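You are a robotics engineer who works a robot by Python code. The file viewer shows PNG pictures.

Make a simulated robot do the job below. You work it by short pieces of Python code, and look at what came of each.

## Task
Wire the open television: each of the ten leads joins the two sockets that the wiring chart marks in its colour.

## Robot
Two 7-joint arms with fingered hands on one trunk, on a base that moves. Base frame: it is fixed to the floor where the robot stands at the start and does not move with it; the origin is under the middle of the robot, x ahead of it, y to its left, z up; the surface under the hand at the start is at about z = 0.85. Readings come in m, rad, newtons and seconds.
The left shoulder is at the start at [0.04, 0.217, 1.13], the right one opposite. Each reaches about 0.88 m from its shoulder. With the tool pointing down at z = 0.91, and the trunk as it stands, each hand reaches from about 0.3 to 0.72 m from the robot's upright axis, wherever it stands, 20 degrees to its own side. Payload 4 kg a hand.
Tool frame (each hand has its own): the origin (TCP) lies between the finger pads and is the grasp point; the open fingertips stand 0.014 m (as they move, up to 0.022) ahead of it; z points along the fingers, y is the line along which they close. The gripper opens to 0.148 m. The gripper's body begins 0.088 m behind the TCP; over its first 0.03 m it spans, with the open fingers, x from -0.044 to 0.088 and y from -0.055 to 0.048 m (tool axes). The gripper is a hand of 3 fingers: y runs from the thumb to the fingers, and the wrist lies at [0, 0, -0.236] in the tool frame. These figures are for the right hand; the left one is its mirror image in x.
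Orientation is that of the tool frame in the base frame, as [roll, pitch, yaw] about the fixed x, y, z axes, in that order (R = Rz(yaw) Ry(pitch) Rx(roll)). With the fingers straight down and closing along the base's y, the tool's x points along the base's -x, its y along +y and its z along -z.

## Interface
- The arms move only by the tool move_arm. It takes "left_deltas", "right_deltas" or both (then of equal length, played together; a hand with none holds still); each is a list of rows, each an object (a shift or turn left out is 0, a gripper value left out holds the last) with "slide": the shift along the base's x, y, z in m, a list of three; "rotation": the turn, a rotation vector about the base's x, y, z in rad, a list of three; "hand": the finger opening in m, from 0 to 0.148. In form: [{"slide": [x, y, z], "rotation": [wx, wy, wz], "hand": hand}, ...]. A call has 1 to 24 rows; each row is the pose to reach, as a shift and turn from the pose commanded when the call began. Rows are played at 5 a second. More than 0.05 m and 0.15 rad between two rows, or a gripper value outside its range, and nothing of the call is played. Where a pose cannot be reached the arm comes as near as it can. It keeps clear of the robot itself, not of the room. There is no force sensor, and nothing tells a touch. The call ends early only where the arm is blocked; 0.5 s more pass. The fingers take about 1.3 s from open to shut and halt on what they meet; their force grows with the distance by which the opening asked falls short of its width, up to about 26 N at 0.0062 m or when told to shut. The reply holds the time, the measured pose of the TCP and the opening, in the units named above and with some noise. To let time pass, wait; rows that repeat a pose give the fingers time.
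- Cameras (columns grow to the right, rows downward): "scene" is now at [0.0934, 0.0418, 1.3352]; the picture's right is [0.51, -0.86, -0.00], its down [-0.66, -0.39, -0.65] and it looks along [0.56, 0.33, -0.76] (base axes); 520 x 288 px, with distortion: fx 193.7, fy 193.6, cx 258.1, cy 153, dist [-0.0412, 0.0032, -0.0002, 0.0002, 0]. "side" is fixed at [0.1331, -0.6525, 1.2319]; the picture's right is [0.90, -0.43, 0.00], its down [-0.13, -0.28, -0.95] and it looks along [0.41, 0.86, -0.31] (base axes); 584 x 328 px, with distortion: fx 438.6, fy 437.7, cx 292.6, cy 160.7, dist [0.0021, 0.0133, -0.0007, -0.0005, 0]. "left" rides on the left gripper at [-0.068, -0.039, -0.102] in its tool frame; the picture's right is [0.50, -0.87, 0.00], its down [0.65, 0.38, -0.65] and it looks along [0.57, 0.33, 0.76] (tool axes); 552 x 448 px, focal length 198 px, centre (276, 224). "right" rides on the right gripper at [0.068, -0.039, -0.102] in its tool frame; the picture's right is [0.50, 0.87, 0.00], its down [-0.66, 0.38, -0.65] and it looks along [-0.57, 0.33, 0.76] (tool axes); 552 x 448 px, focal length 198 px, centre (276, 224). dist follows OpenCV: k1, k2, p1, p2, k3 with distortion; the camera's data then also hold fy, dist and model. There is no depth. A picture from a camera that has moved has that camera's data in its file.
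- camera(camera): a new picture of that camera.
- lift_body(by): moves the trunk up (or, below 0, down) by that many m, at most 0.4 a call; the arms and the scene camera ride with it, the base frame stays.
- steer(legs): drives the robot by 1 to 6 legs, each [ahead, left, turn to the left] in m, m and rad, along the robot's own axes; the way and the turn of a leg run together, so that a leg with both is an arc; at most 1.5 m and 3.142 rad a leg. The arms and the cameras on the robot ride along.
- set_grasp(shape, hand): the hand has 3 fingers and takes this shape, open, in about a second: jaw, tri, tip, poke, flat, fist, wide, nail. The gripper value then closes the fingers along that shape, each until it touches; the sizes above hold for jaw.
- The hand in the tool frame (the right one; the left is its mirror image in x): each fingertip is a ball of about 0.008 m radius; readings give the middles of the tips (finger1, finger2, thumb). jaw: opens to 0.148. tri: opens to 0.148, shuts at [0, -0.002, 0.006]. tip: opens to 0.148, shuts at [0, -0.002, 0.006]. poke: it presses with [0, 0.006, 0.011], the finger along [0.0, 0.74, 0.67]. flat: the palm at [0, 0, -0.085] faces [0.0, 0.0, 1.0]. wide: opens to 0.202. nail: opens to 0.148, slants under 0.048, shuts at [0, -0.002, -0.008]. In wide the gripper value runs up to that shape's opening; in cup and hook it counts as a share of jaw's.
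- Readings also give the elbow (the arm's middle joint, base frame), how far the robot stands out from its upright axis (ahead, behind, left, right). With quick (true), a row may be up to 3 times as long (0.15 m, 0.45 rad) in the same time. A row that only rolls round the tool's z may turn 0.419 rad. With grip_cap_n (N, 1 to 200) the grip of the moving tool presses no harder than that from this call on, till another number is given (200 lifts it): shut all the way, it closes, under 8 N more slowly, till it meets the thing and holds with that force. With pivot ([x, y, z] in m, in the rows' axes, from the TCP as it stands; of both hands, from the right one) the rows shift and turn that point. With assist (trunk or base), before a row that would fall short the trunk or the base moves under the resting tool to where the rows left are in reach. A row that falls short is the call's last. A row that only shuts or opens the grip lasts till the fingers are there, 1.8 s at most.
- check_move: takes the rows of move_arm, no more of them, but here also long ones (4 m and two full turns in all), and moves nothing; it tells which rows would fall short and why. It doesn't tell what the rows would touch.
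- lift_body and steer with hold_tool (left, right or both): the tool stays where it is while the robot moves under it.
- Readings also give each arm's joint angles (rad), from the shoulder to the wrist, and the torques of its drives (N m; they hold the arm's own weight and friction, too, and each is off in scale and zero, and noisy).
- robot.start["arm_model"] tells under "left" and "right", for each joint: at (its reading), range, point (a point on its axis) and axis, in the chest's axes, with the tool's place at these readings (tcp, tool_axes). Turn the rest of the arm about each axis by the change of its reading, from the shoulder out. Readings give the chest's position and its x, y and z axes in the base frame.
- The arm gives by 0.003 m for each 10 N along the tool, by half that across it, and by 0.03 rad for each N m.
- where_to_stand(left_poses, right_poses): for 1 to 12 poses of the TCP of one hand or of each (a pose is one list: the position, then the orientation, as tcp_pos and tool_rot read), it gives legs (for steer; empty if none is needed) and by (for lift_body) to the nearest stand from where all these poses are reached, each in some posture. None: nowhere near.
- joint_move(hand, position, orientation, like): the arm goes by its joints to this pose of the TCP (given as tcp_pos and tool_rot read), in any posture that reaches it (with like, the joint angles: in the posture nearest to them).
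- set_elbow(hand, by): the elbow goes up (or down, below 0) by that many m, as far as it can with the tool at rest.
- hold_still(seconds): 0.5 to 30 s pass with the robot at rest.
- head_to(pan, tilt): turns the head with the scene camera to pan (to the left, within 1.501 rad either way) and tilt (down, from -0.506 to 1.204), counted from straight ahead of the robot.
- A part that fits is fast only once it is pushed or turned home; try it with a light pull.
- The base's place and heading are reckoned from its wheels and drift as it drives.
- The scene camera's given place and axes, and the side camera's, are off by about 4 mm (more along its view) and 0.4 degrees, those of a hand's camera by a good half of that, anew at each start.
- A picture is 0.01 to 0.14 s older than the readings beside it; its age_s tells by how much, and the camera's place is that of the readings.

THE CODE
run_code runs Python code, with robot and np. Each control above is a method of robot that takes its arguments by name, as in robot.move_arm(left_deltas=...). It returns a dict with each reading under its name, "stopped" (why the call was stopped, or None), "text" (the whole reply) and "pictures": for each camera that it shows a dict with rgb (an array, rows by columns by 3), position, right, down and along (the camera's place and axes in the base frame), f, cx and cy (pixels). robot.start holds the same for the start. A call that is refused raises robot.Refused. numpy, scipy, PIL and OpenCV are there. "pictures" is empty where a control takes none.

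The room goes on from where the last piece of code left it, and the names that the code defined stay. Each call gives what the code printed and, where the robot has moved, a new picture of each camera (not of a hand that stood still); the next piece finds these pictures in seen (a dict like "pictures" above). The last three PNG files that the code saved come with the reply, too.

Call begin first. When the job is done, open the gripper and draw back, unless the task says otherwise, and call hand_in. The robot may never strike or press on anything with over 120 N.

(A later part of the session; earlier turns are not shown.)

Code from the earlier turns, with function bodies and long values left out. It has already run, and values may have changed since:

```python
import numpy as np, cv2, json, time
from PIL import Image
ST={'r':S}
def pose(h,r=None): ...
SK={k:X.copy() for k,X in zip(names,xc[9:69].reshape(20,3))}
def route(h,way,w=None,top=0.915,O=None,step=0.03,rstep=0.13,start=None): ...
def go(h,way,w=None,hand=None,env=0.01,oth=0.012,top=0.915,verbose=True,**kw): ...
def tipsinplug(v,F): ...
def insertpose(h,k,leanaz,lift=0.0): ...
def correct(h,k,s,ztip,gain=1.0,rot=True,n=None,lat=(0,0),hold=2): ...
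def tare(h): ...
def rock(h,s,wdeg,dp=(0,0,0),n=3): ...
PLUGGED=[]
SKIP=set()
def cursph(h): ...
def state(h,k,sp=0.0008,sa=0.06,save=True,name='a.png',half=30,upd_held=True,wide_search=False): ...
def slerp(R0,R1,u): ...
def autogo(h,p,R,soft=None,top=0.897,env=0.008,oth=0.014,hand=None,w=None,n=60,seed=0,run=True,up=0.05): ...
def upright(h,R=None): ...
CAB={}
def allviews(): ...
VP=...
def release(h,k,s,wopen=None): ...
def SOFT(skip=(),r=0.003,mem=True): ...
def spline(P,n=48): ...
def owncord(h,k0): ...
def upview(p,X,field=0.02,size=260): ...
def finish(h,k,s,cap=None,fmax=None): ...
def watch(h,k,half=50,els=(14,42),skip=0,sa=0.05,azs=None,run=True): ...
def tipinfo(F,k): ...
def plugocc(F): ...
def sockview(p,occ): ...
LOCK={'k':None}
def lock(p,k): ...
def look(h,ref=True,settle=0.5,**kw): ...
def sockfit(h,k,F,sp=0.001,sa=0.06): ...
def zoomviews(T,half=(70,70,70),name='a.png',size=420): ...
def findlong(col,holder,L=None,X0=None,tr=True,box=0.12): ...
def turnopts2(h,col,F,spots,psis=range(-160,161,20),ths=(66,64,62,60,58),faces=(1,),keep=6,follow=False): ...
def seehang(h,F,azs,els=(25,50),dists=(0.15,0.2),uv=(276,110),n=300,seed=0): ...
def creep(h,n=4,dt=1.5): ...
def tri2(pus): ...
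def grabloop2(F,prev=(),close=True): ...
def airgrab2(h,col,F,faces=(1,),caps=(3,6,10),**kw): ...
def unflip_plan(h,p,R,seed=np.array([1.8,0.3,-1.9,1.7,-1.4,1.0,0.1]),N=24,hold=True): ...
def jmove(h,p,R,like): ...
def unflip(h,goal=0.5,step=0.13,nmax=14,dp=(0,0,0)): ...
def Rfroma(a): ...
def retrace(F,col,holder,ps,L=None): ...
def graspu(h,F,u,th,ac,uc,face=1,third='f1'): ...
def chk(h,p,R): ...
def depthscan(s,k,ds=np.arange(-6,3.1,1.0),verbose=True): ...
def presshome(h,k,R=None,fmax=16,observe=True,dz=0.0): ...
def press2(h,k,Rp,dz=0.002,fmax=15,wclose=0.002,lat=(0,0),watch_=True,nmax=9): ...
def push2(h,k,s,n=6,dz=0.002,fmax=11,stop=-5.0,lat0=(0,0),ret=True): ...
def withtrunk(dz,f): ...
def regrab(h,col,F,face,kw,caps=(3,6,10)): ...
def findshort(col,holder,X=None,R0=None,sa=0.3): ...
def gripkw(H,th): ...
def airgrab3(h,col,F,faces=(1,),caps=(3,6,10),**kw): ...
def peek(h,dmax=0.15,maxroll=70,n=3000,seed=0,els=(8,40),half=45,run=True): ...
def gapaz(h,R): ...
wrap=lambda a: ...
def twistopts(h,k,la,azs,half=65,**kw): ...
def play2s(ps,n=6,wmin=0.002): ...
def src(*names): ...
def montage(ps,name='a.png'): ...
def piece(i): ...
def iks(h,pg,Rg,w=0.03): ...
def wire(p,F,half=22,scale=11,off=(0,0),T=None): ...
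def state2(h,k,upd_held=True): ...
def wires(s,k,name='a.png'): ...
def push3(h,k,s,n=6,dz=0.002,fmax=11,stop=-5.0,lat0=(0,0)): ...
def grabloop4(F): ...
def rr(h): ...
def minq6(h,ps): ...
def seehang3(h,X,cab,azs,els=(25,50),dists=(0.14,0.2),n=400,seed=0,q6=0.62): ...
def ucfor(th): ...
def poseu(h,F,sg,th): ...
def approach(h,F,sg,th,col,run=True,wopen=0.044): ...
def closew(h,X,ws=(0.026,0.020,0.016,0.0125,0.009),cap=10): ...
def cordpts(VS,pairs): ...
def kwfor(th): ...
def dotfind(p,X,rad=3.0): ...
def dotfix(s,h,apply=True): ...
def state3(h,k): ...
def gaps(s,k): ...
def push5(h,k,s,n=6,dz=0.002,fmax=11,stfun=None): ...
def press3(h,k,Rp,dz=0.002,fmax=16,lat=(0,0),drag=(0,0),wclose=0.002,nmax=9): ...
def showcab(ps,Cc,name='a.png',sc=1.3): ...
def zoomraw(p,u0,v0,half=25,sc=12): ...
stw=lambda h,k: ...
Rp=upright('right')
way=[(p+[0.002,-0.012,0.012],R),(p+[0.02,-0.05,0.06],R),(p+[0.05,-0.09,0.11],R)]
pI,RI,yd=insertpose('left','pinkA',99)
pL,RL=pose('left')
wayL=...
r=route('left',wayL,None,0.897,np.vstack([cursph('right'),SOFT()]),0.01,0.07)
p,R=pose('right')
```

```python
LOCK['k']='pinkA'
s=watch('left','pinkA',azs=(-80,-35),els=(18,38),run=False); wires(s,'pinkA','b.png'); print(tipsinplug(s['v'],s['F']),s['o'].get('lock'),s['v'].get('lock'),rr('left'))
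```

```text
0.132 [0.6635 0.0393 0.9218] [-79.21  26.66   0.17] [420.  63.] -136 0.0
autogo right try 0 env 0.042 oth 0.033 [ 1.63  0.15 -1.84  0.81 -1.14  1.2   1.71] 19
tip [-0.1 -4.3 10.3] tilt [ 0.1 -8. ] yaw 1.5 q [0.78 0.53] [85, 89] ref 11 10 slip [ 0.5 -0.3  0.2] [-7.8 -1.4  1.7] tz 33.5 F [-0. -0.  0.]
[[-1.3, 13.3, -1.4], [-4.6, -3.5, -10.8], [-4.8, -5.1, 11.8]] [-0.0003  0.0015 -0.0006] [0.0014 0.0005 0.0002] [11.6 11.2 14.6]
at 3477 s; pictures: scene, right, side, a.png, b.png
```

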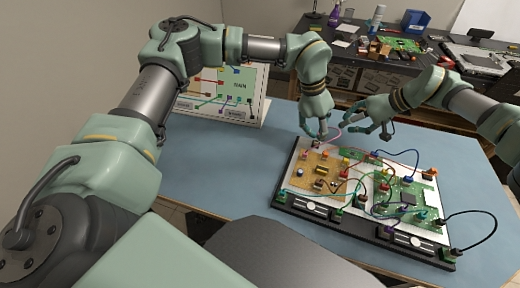

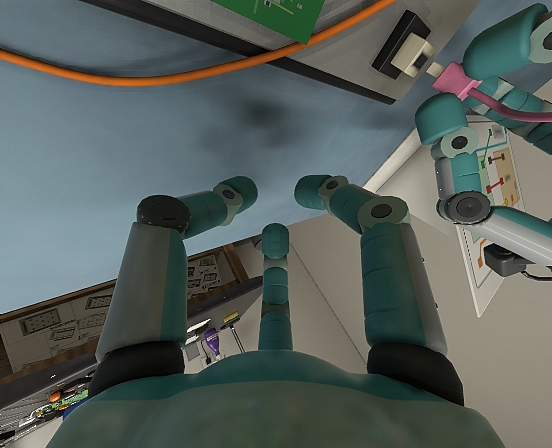

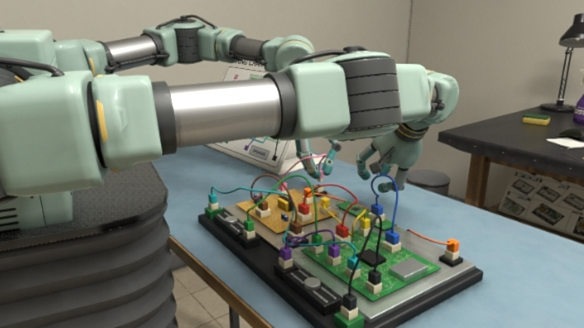

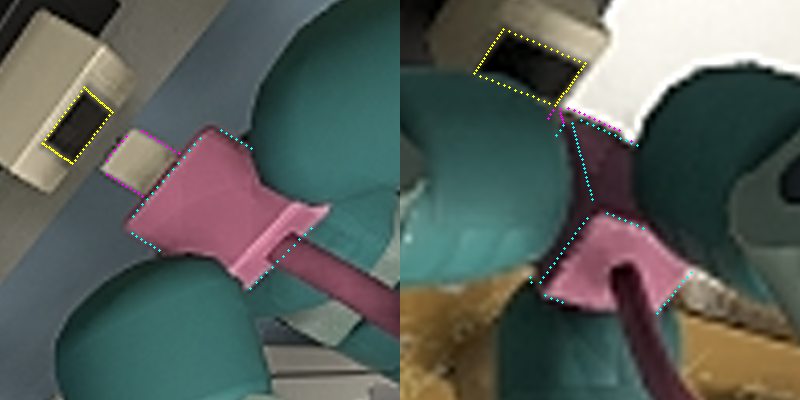

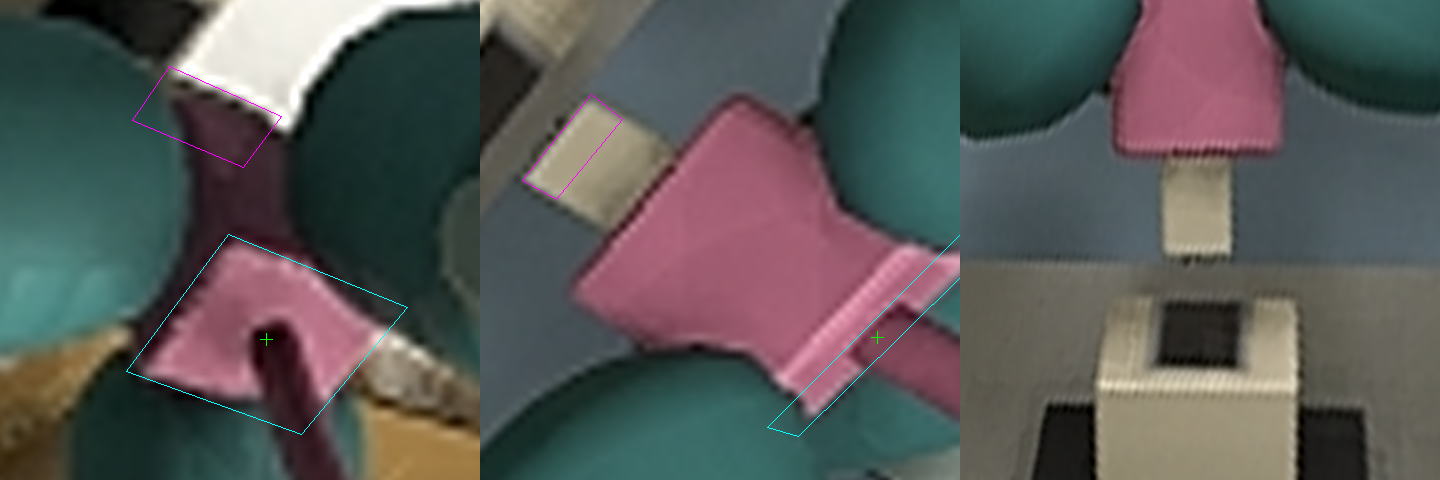

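```python
for z_ in (0.007,0.004):
    correct('left','pinkA',s,z_,0.9); s=state('left','pinkA',sp=0.001,sa=0.06,wide_search=True)
wires(s,'pinkA','b.png'); print(tipsinplug(s['v'],s['F']),rr('left'),ST['r']['left_width'])
```

```text
tip [0.4 1.  7.4] tilt [-0.1  1.4] yaw 0.4 q [0.53 0.62] [91, 85] ref 11 10 slip [-0.  -0.  -0.3] [2.6 0.8 0.1] tz 31.3 F [-0.1 -0.1 -0.2]
tip [-0.2 -0.7  4.1] tilt [ 0.4 -3. ] yaw 1.7 q [0.77 0.5 ] [82, 90] ref 10 10 slip [-0.1  0.5  0.4] [-3.  -1.2  1.3] tz 27.6 F [-0.2 -0.9 -0. ]
[[-1.3, 12.8, -1.1], [-4.6, -3.8, -10.8], [-4.6, -5.8, 11.7]] [11.6 11.2 14.6] 0.0156
at 3479 s; pictures: scene, left, side, a.png, b.png
```

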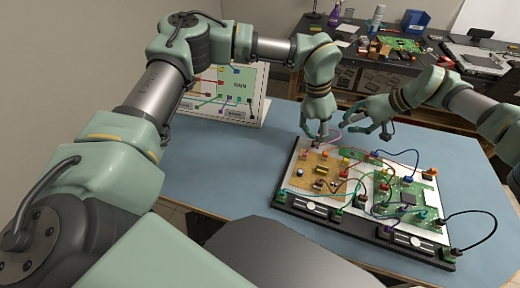

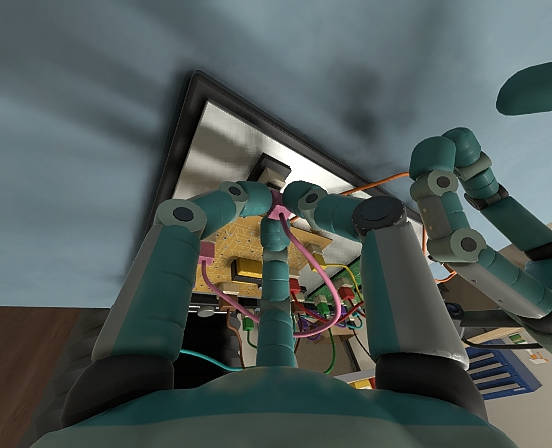

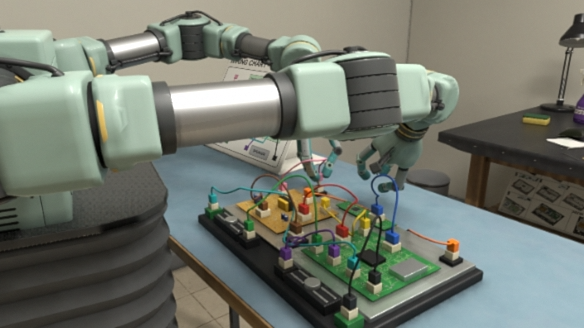

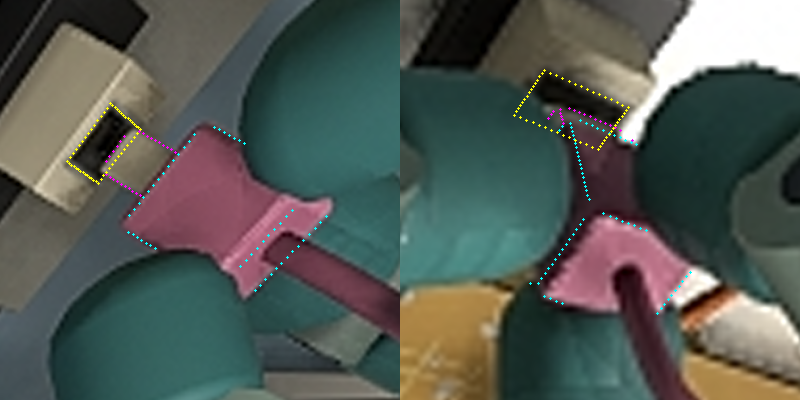

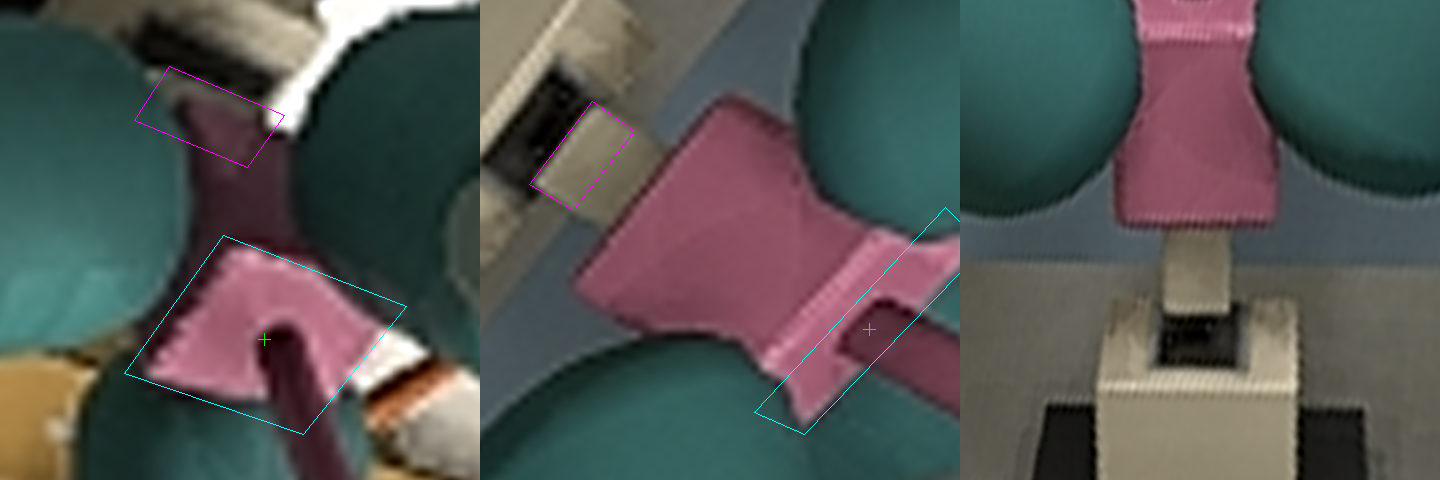

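```python
ims=[gaps(s,'pinkA')]
for dp in ((0.0001,0.0005,-0.002),(0,0,-0.0012)):
    rock('left',s,[0,0,0],dp,n=1); s=stw('left','pinkA'); ims.append(gaps(s,'pinkA'))
Image.fromarray(np.hstack(ims)).save('a.png'); print(rr('left'),ST['r']['left_width'])
```

```text
tip [0.3 0.1 2.6] tilt [ 0.1 -3.3] yaw 0.9 q [0.79 0.5 ] [82, 88] ref 10 10 slip [-0.2 -0.4 -0.4] [-0.4  0.2 -0.8] tz 26.5 F [-0.5  0.5  0.6]
tip [0.1 1.7 0.2] tilt [0.1 3.7] yaw -0.1 q [0.63 0.76] [62, 80] ref 10 10 slip [0.7 1.  0.9] [ 6.9  1.  -1. ] tz 23.3 F [-0.  -0.6 -0.5]
[11.6 11.2 14.6] 0.0156
at 3482 s; pictures: scene, left, side, a.png
```

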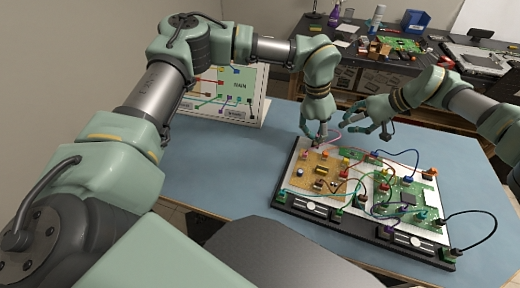

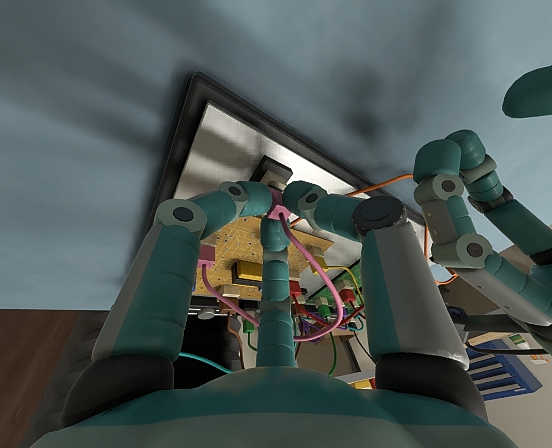

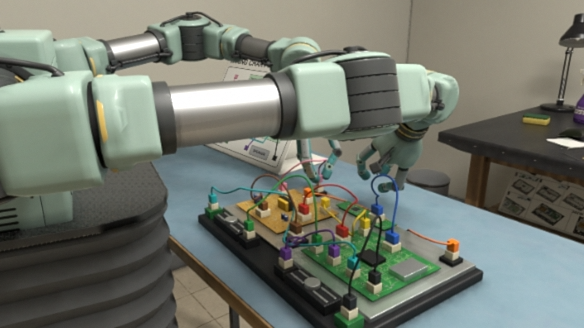

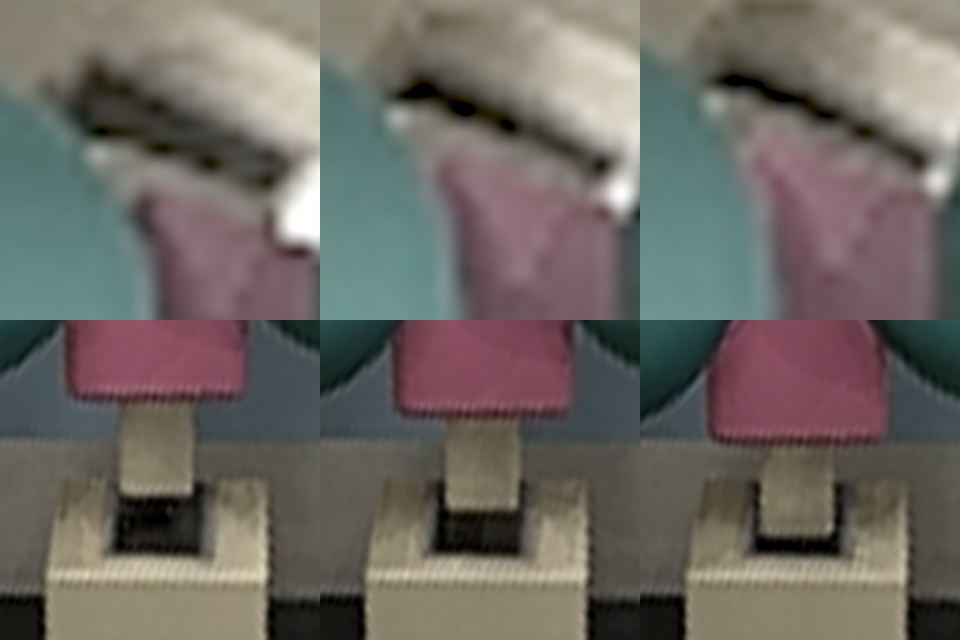

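```python
tare('left'); ims=[]
for i in range(4):
    rock('left',s,[0,0,0],(0,-0.0002 if i==0 else 0,-0.001),n=1); s=stw('left','pinkA'); ims.append(gaps(s,'pinkA'))
    if s['force'][2]>4: break
Image.fromarray(np.hstack(ims)).save('a.png'); print(rr('left'),ST['r']['left_width'])
```

```text
tip [ 0.4  2.2 -0.5] tilt [-0.4  3.6] yaw 0.8 q [0.76 0.64] [72, 76] ref 10 10 slip [-0.3 -0.5 -0.6] [-0.1  0.4  0.9] tz 23.1 F [-0.1  0.6  0.2]
tip [ 0.   1.9 -0.7] tilt [-0.9  4.3] yaw 0.8 q [0.74 0.76] [72, 75] ref 10 10 slip [-0.2 -0.1 -0. ] [0.5 0.5 0.1] tz 22.9 F [-0.5 -0.3  0.6]
tip [ 0.1  2.  -0.7] tilt [-1.3  5.3] yaw 2.5 q [0.73 0.71] [64, 68] ref 10 10 slip [-0.3 -0.2 -0.1] [1.  0.6 1.7] tz 23.0 F [-1.   0.2  2.9]
tip [ 0.   2.  -1.2] tilt [-0.2  7.7] yaw 2.7 q [0.71 0.7 ] [65, 67] ref 10 10 slip [0.1 0.1 0.2] [ 2.5 -0.7  0.1] tz 22.3 F [-0.4 -0.   3.8]
[11.3 12.5 14.6] 0.0157
at 3487 s; pictures: scene, side, a.png
```

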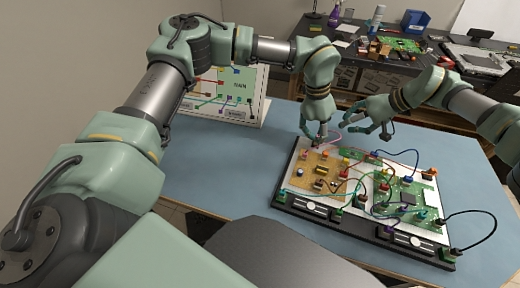

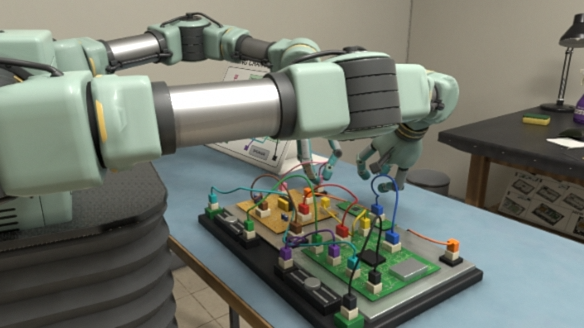

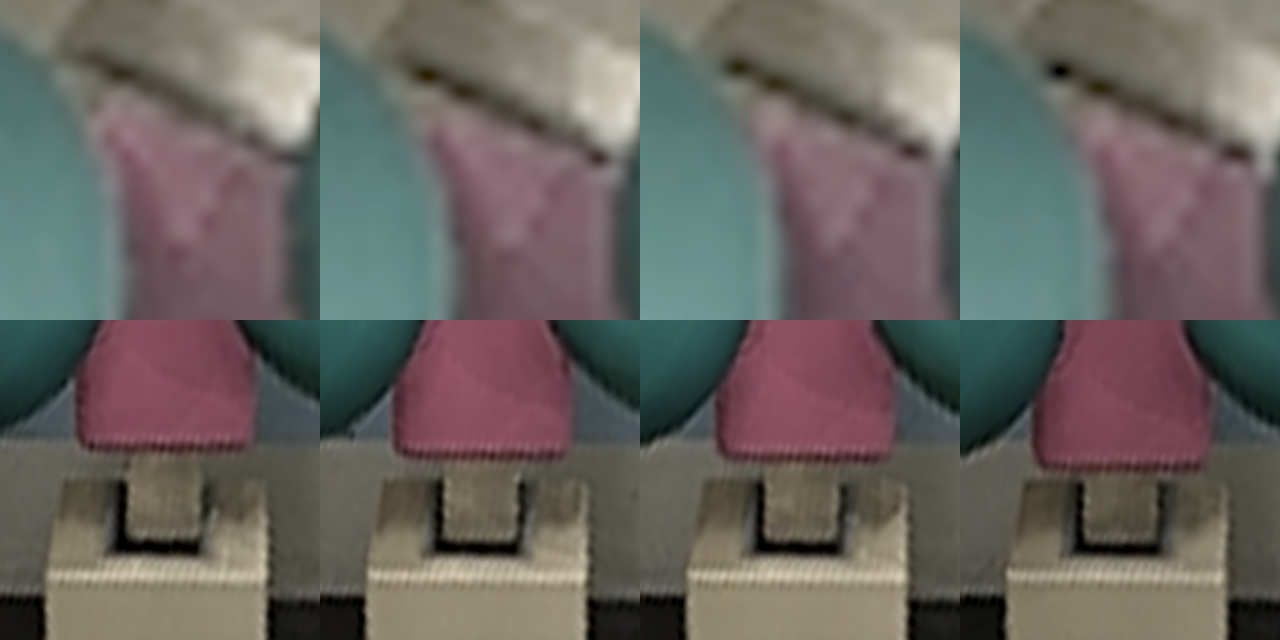

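```python
ims=[]
rock('left',s,[0,0,0],(0,0,0.003),n=2); s=stw('left','pinkA'); ims.append(gaps(s,'pinkA'))
rock('left',s,[-0.6*s['tilt'][1],0,0],(-s['tip'][0]*0.001,-0.0016,0),n=2); s=stw('left','pinkA'); ims.append(gaps(s,'pinkA'))
Image.fromarray(np.hstack(ims)).save('a.png'); print(rr('left'),ST['r']['left_width'])
```

```text
tip [0.1 1.  0.1] tilt [-0.2  3.2] yaw 0.9 q [0.7  0.68] [67, 77] ref 10 10 slip [ 0.1 -0.1 -0.5] [-4.4 -0.6 -1.9] tz 24.2 F [ 0.1 -0.   0.1]
tip [ 0.1 -1.6  0.6] tilt [-0.6 -5.1] yaw 0.8 q [0.78 0.44] [72, 78] ref 10 10 slip [-0.1  0.3  0.6] [-6.3 -0.5 -0.1] tz 24.0 F [-0.5  0.2 -0. ]
[11.3 13.1 14.6] 0.0156
at 3490 s; pictures: scene, side, a.png
```

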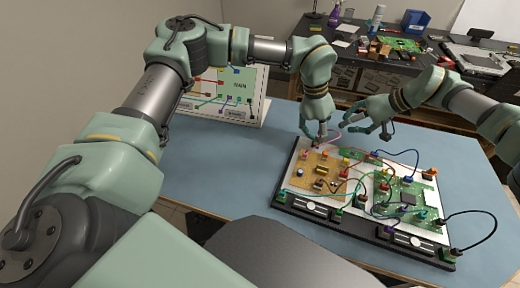

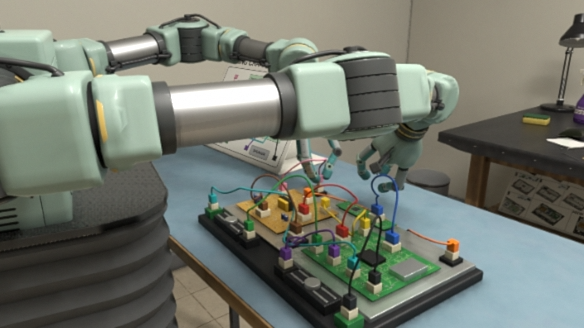

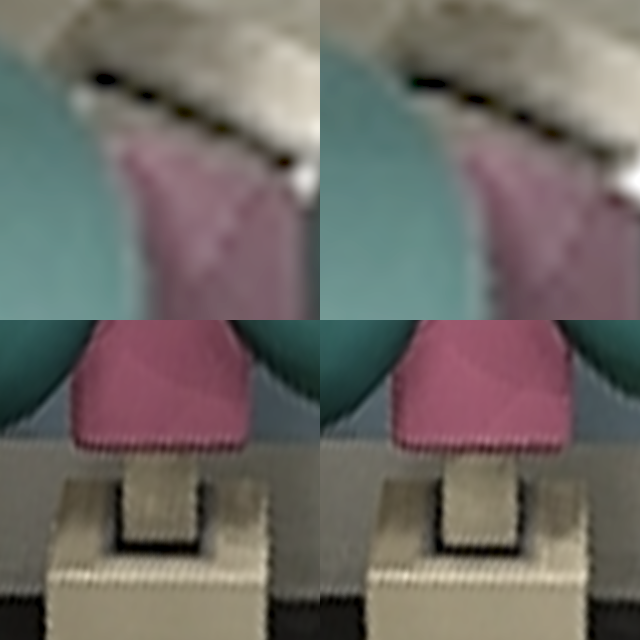

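```python
tare('left'); ims=[]
for i in range(4):
    rock('left',s,[0,0,0],(0,0.0002 if i==0 else 0,-0.0011),n=1); s=stw('left','pinkA'); ims.append(gaps(s,'pinkA'))
    if s['force'][2]>4: break
Image.fromarray(np.hstack(ims)).save('a.png'); print(rr('left'),ST['r']['left_width'])
```

```text
tip [-0.  -2.5 -0.2] tilt [-1.2 -6.9] yaw 2.1 q [0.81 0.67] [63, 51] ref 10 10 slip [-0.  -0.4 -0.1] [-1.9  0.4  1.2] tz 23.2 F [-0.6  0.6  1.6]
tip [-0.  -2.5 -0.8] tilt [-1.8 -6.8] yaw 1.5 q [0.81 0.62] [62, 55] ref 10 10 slip [-0.  -0.1  0.1] [-0.   0.5 -0.6] tz 22.4 F [-0.7  0.4  2.4]
tip [-0.1 -1.8 -1.4] tilt [-1.9 -4.4] yaw 2.5 q [0.77 0.48] [64, 80] ref 10 10 slip [0.1 0.5 0.6] [2.3 0.8 1. ] tz 21.3 F [-0.4  0.6  4.3]
[12.  12.3 14.6] 0.0152
at 3494 s; pictures: scene, side, a.png
```

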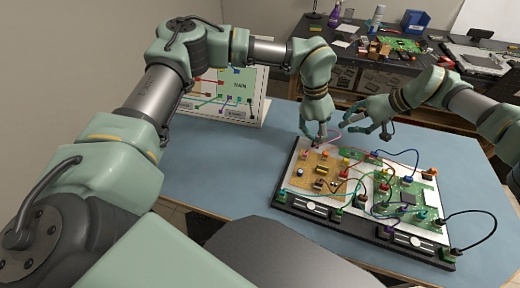

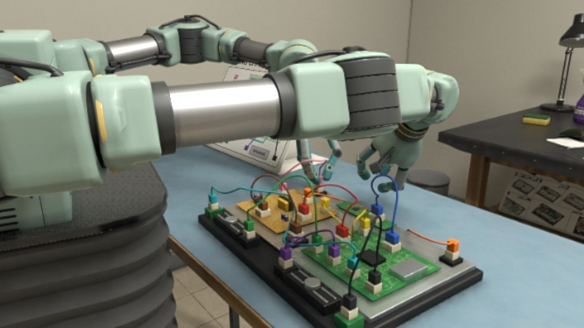

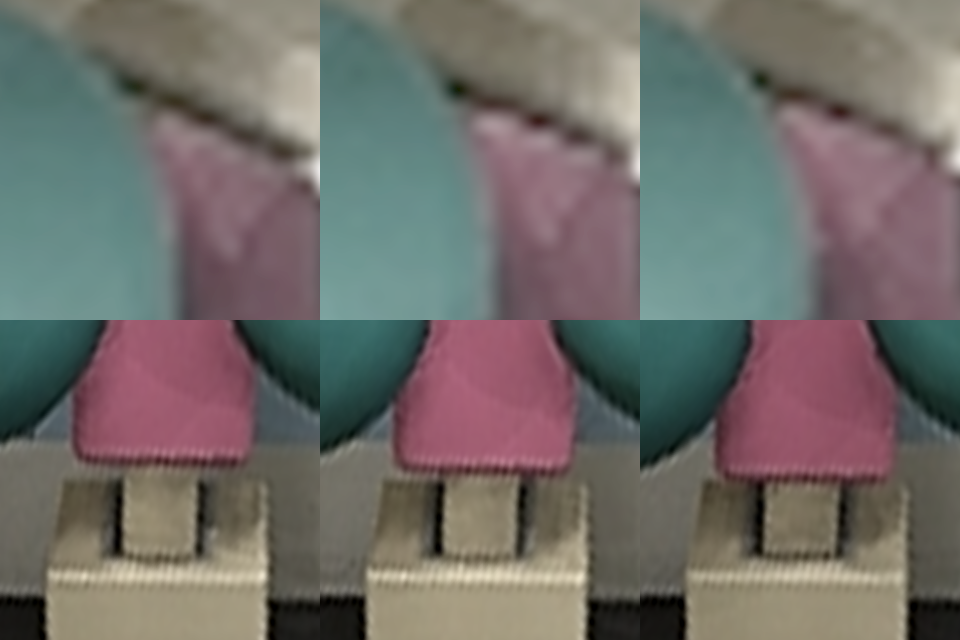

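```python
ims=[]
rock('left',s,[0,0,0],(0,0.0002,0.0018),n=1); s=stw('left','pinkA'); ims.append(gaps(s,'pinkA'))
rock('left',s,[0,0,0],(0,0.0007,0),n=1); s=stw('left','pinkA'); ims.append(gaps(s,'pinkA'))
for i in range(2):
    rock('left',s,[0,0,0],(0,0,-0.0012),n=1); s=stw('left','pinkA'); ims.append(gaps(s,'pinkA'))
    if s['force'][2]>4.5: break
Image.fromarray(np.hstack(ims)).save('a.png'); print(rr('left'),ST['r']['left_width'])
```

```text
tip [-0.1 -2.  -1.5] tilt [-0.3 -5.7] yaw 2.7 q [0.79 0.48] [62, 77] ref 10 10 slip [ 0.1 -0.3 -0.3] [-1.  -1.8  0.3] tz 21.5 F [0.3 0.3 2.2]
tip [-0.1 -1.9 -1.5] tilt [-0.6 -5.5] yaw 2.8 q [0.77 0.5 ] [61, 74] ref 10 10 slip [-0.1  0.  -0.1] [0.1 0.3 0.1] tz 21.6 F [ 0.1 -0.1  1.7]
tip [-0.1 -1.6 -1.5] tilt [-0.6 -6.8] yaw 2.8 q [0.77 0.43] [62, 77] ref 10 10 slip [0.3 0.1 0.3] [-1.2 -0.3  0. ] tz 21.3 F [ 0.3 -0.9  1.6]
tip [-0.  -1.7 -1.8] tilt [-0.1 -5.8] yaw 1.6 q [0.82 0.54] [71, 71] ref 10 10 slip [0.1 0.2 0.3] [ 1.1 -0.4 -1.2] tz 20.7 F [ 0.8 -0.1  4.1]
[11.2 12.3 14.6] 0.015
at 3498 s; pictures: scene, side, a.png
```

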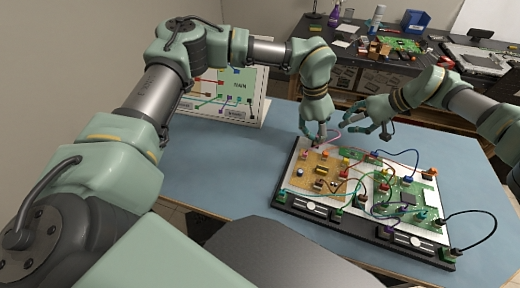

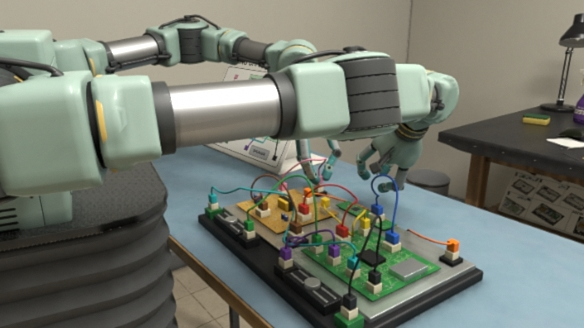

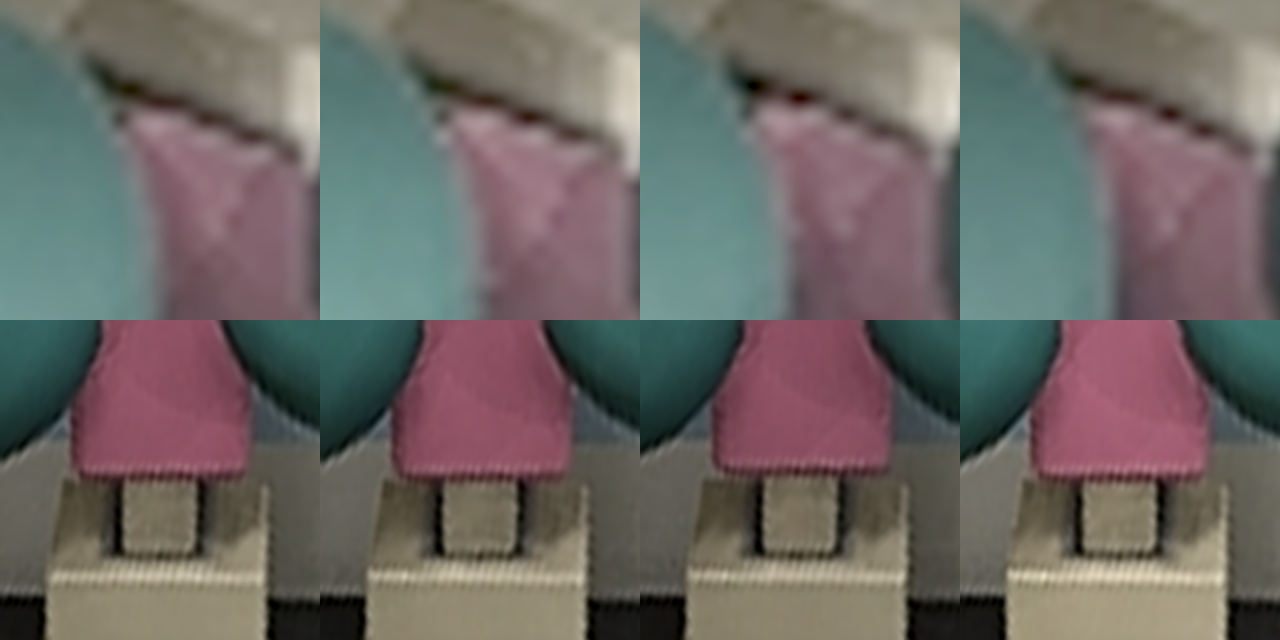

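```python
rock('left',s,[0,0,0],(0,0.0003,-0.001),n=1); s=stw('left','pinkA')
s=push5('left','pinkA',s,n=6,dz=0.0016,fmax=11,stfun=stw); print(rr('left'))
```

```text
tip [-0.2 -1.8 -1.8] tilt [-1.5 -6.2] yaw 4.1 q [0.69 0.57] [71, 60] ref 10 10 slip [-0.3 -0.5 -0.3] [-0.5  1.6  2.5] tz 21.0 F [0.  0.2 4.9]
tip [-0.2 -1.9 -2.8] tilt [-2.7 -5.8] yaw 4.5 q [0.75 0.63] [65, 62] ref 10 10 slip [0.1 0.2 0.5] [0.1 1.4 0.2] tz 19.5 F [-0.7  0.3  6.4]
tip [-0.3 -1.9 -3.2] tilt [-3.  -6.5] yaw 4.4 q [0.69 0.54] [65, 61] ref 10 10 slip [ 0.  -0.1  0. ] [-0.6  0.2 -0.1] tz 19.0 F [-0.3 -0.5  7. ]
tip [-0.2 -1.8 -3.7] tilt [-3.1 -6.4] yaw 4.0 q [0.66 0.52] [64, 63] ref 10 10 slip [0.1 0.1 0.3] [ 0.1  0.1 -0.3] tz 18.2 F [-0.3 -0.8  8.2]
tip [-0.6 -1.2 -6.7] tilt [-3.  -3.6] yaw 2.9 q [0.68 0.43] [59, 72] ref 10 10 slip [-0.2 -0.2 -0.4] [ 2.7  0.2 -1.1] tz 15.8 F [ 0.6 -0.6  6.9]
tip [ 0.   0.8 -8.4] tilt [-1.2  3. ] yaw -0.5 q [0.74 0.8 ] [42, 46] ref 10 10 slip [ 0.1 -0.1 -0.6] [ 6.7 -0.8 -3.4] tz 14.6 F [-0.1 -0.8  6.9]
tip [ 0.1  0.7 -8.6] tilt [-1.9  2.8] yaw 4.8 q [0.85 0.85] [34, 54] ref 10 10 slip [0.1 0.4 0.6] [-0.   0.4  5.4] tz 13.8 F [-1.3  0.4  9.5]
[[0.1, 12.5, -0.5], [-3.4, -3.9, -11.8], [-4.9, -5.5, 11.0]] 0.0153
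[10.7 12.3 14.6]
at 3508 s; pictures: scene, left, side, b.png, a.png
```

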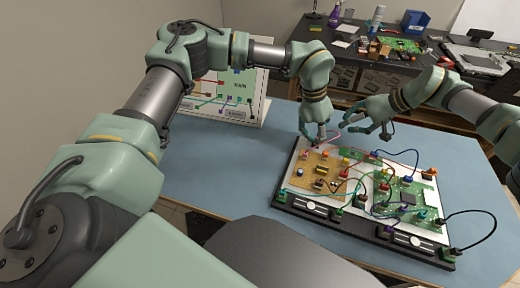

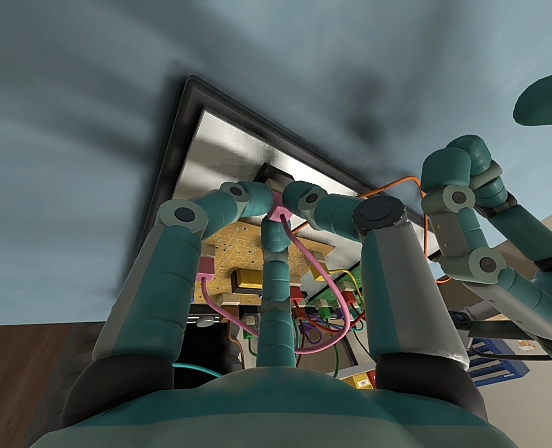

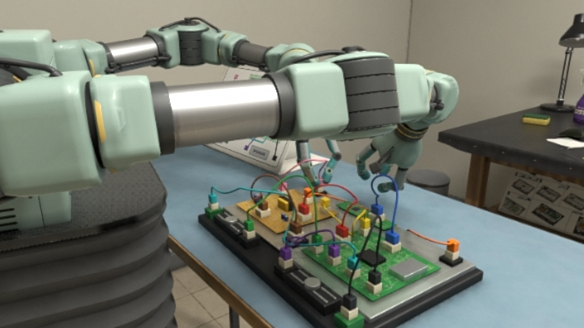

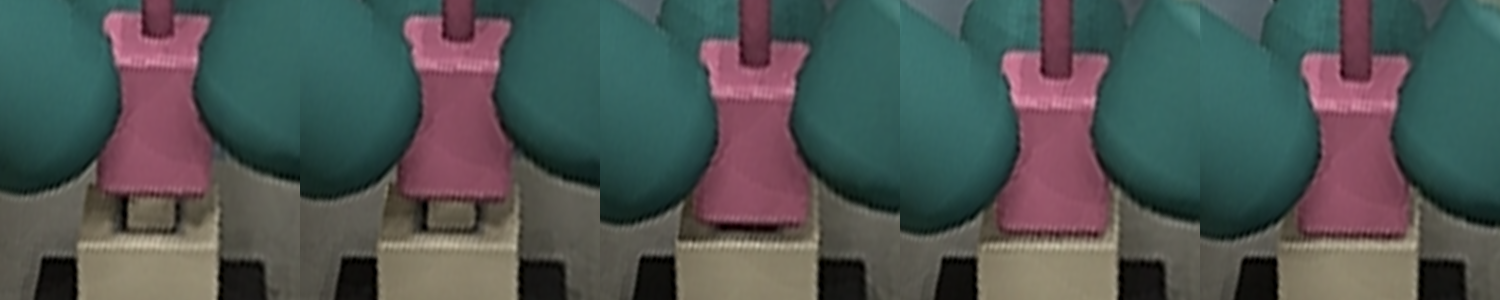

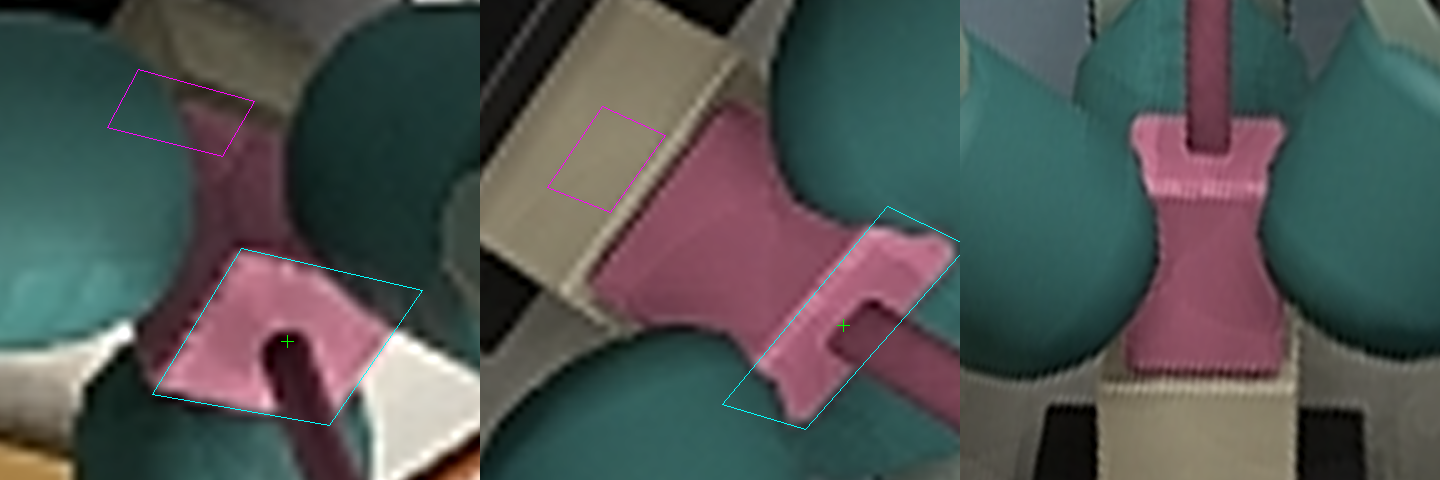

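```python
s=push5('left','pinkA',s,n=2,dz=0.0014,fmax=12,stfun=stw)
F=release('left','pinkA',s,wopen=0.027)
o=look('right',settle=0); v=look('left',settle=0)
Image.fromarray(np.hstack([upview(o,SK['pinkA']+[0,0,0.008],0.016,480),upview(v,SK['pinkA']+[0,0,0.008],0.016,480)])).save('b.png')
```

```text
tip [ 0.2  0.9 -8.7] tilt [-1.   3.5] yaw 4.4 q [0.89 0.85] [36, 53] ref 10 10 slip [-0.2  0.1  0.3] [ 0.8 -0.7 -0.5] tz 13.5 F [-1.8  1.  11.5]
tip [-0.   0.8 -8.7] tilt [-0.9  3.1] yaw 3.2 q [0.85 0.77] [47, 61] ref 10 10 slip [-0.2 -0.7  0.6] [-0.4 -0.1 -1.2] tz 12.9 F [-1.2 -0.2 11.6]
[[1.1, 13.0, -0.4], [-2.7, -3.8, -11.1], [-3.8, -4.7, 11.8]] 0.0156
unload F [7.4 5.6 1.9 0.4]
pinkA tip [-0.32  0.66 -8.63] tilt [-1.   2.7] q [0.89 0.67] ref [10, 10]
at 3517 s; pictures: scene, left, side, a.png, b.png
```

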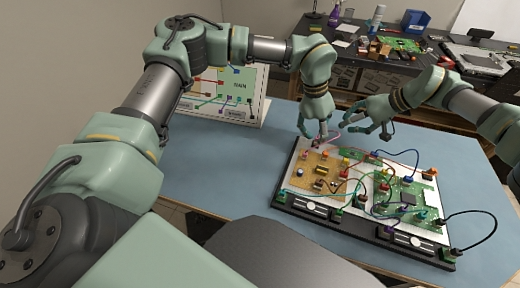

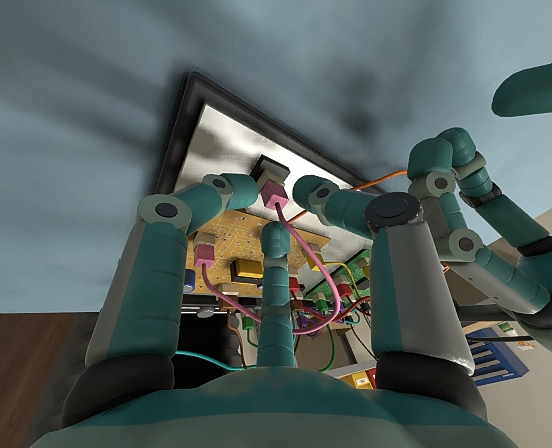

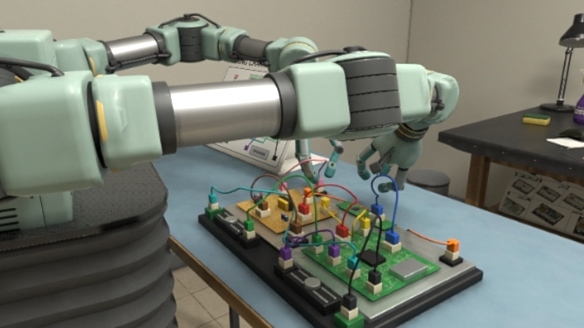

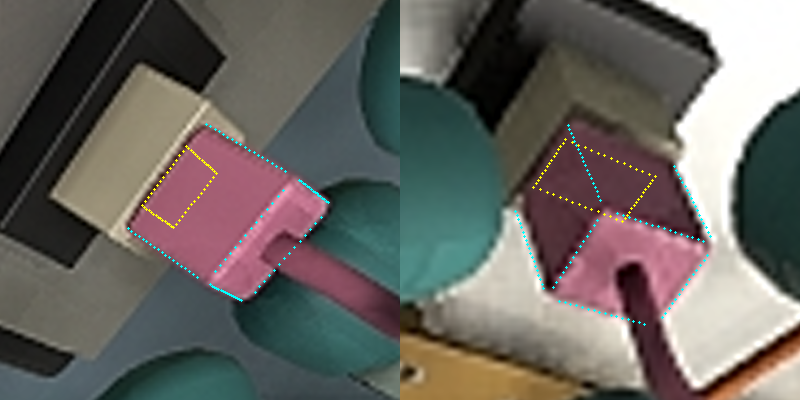

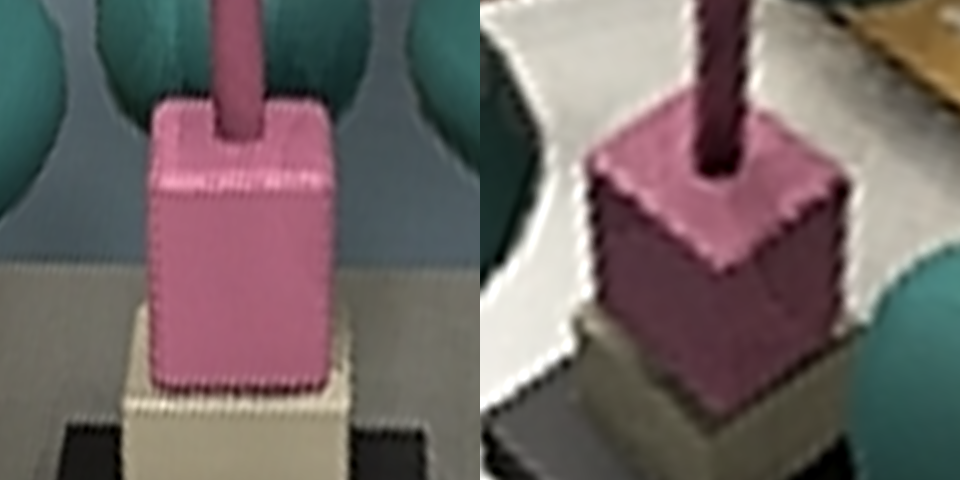

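```python
LOCK['k']=None
p,R=pose('left'); go('left',[(p+[0,0.01,0.012],R),(p+[-0.005,0.05,0.04],R),(p+[-0.03,0.10,0.10],R)],top=0.896,env=-0.002,oth=0.008,step=0.012,verbose=False)
CAB['pink']=spline([SK['pinkB']+[0,0,0.016],(0.481,0.103,0.935),(0.489,0.075,0.962),(0.515,0.05,0.975),(0.545,0.056,0.972),(0.559,0.086,0.948),SK['pinkA']+[0,0,0.016]])
print(PLUGGED,len(PLUGGED)); print({k:np.round(v[:2],3).tolist() for k,v in SK.items()})
ps=allviews(); showcab(ps[:2],CAB['pink'],sc=1.2)
```

```text
['redA', 'redB', 'yellowA', 'yellowB', 'blueA', 'blueB', 'brownA', 'brownB', 'greenA', 'greenB', 'purpleA', 'purpleB', 'tealB', 'tealA', 'blackA', 'blackB', 'orangeA', 'orangeB', 'pinkB', 'pinkA'] 20
{'pinkA': [0.56, 0.103], 'pinkB': [0.481, 0.112], 'orangeA': [0.511, 0.059], 'orangeB': [0.613, -0.223], 'yellowA': [0.518, 0.003], 'yellowB': [0.535, -0.102], 'blueA': [0.587, -0.065], 'blueB': [0.545, -0.163], 'redA': [0.469, -0.005], 'redB': [0.486, -0.11], 'brownA': [0.409, 0.043], 'brownB': [0.423, -0.066], 'greenA': [0.434, -0.118], 'greenB': [0.356, -0.027], 'purpleA': [0.441, -0.16], 'purpleB': [0.373, -0.135], 'tealA': [0.448, -0.201], 'tealB': [0.334, 0.112], 'blackA': [0.454, -0.243], 'blackB': [0.396, -0.274]}
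at 3521 s; pictures: scene, left, side, a.png
```

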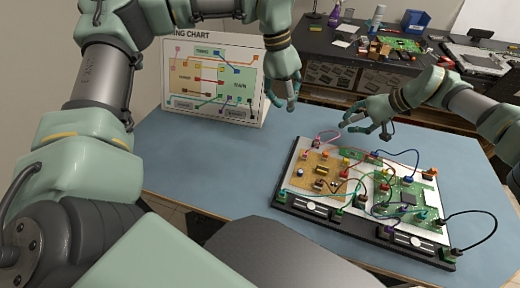

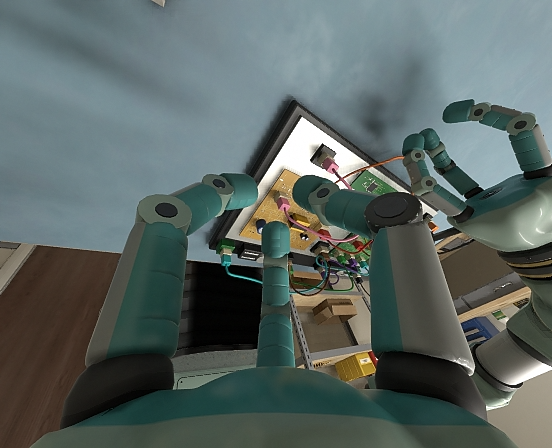

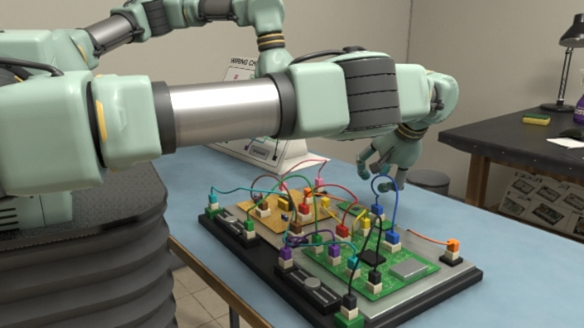

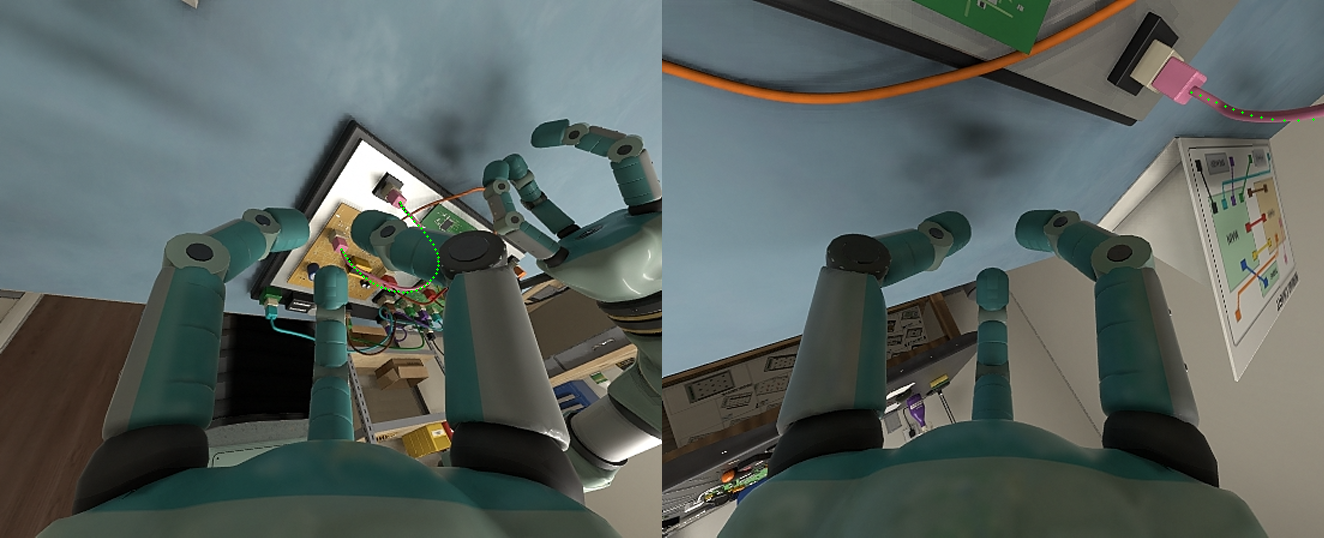

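```python
soft=SOFT()
p,R=pose('right'); go('right',[(p+[0.01,0,0.05],R)],top=0.897,verbose=False,step=0.012)
autogo('right',np.array((0.47,-0.20,1.13)),VP['right'][1],soft=soft,hand=0.05)
autogo('left',np.array((0.44,0.10,1.13)),VP['left'][1],soft=soft,hand=0.05)
ps=allviews(); showcab(ps[:2],np.vstack(list(CAB.values())),'a.png',sc=1.4); showcab(ps[2:],np.vstack(list(CAB.values())),'b.png',sc=1.5)
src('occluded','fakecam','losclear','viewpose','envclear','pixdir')
```

```text
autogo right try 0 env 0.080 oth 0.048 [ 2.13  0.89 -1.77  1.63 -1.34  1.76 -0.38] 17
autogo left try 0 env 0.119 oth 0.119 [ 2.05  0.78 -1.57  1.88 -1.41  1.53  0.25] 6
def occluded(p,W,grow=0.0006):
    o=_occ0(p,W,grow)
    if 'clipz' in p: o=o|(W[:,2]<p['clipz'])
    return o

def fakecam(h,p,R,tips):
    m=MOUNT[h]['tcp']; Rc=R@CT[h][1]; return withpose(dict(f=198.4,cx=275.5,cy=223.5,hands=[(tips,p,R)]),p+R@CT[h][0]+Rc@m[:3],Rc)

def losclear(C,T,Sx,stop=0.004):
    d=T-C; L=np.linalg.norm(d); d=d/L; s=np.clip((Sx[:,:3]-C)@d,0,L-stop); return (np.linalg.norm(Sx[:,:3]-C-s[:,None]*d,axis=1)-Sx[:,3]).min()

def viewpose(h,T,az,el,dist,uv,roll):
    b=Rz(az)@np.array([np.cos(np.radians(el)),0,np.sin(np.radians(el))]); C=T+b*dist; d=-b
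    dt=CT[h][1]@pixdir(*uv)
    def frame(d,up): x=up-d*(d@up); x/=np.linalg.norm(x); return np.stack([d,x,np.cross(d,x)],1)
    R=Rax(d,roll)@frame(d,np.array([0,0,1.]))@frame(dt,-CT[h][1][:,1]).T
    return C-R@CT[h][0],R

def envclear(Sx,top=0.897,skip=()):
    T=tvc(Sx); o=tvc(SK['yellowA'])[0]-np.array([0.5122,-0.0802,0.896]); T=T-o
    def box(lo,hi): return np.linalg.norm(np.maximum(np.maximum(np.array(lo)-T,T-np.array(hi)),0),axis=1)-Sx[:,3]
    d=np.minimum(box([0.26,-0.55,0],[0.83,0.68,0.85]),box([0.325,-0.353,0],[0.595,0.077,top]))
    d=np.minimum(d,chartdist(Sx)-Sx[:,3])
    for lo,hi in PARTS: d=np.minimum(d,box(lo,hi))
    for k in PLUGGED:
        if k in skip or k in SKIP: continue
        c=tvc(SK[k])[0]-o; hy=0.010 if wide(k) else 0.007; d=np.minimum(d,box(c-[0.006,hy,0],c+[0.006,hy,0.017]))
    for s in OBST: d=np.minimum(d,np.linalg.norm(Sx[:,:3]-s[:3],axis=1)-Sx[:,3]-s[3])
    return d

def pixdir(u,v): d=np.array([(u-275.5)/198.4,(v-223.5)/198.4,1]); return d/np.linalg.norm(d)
at 3531 s; pictures: scene, right, left, side, a.png, b.png
```

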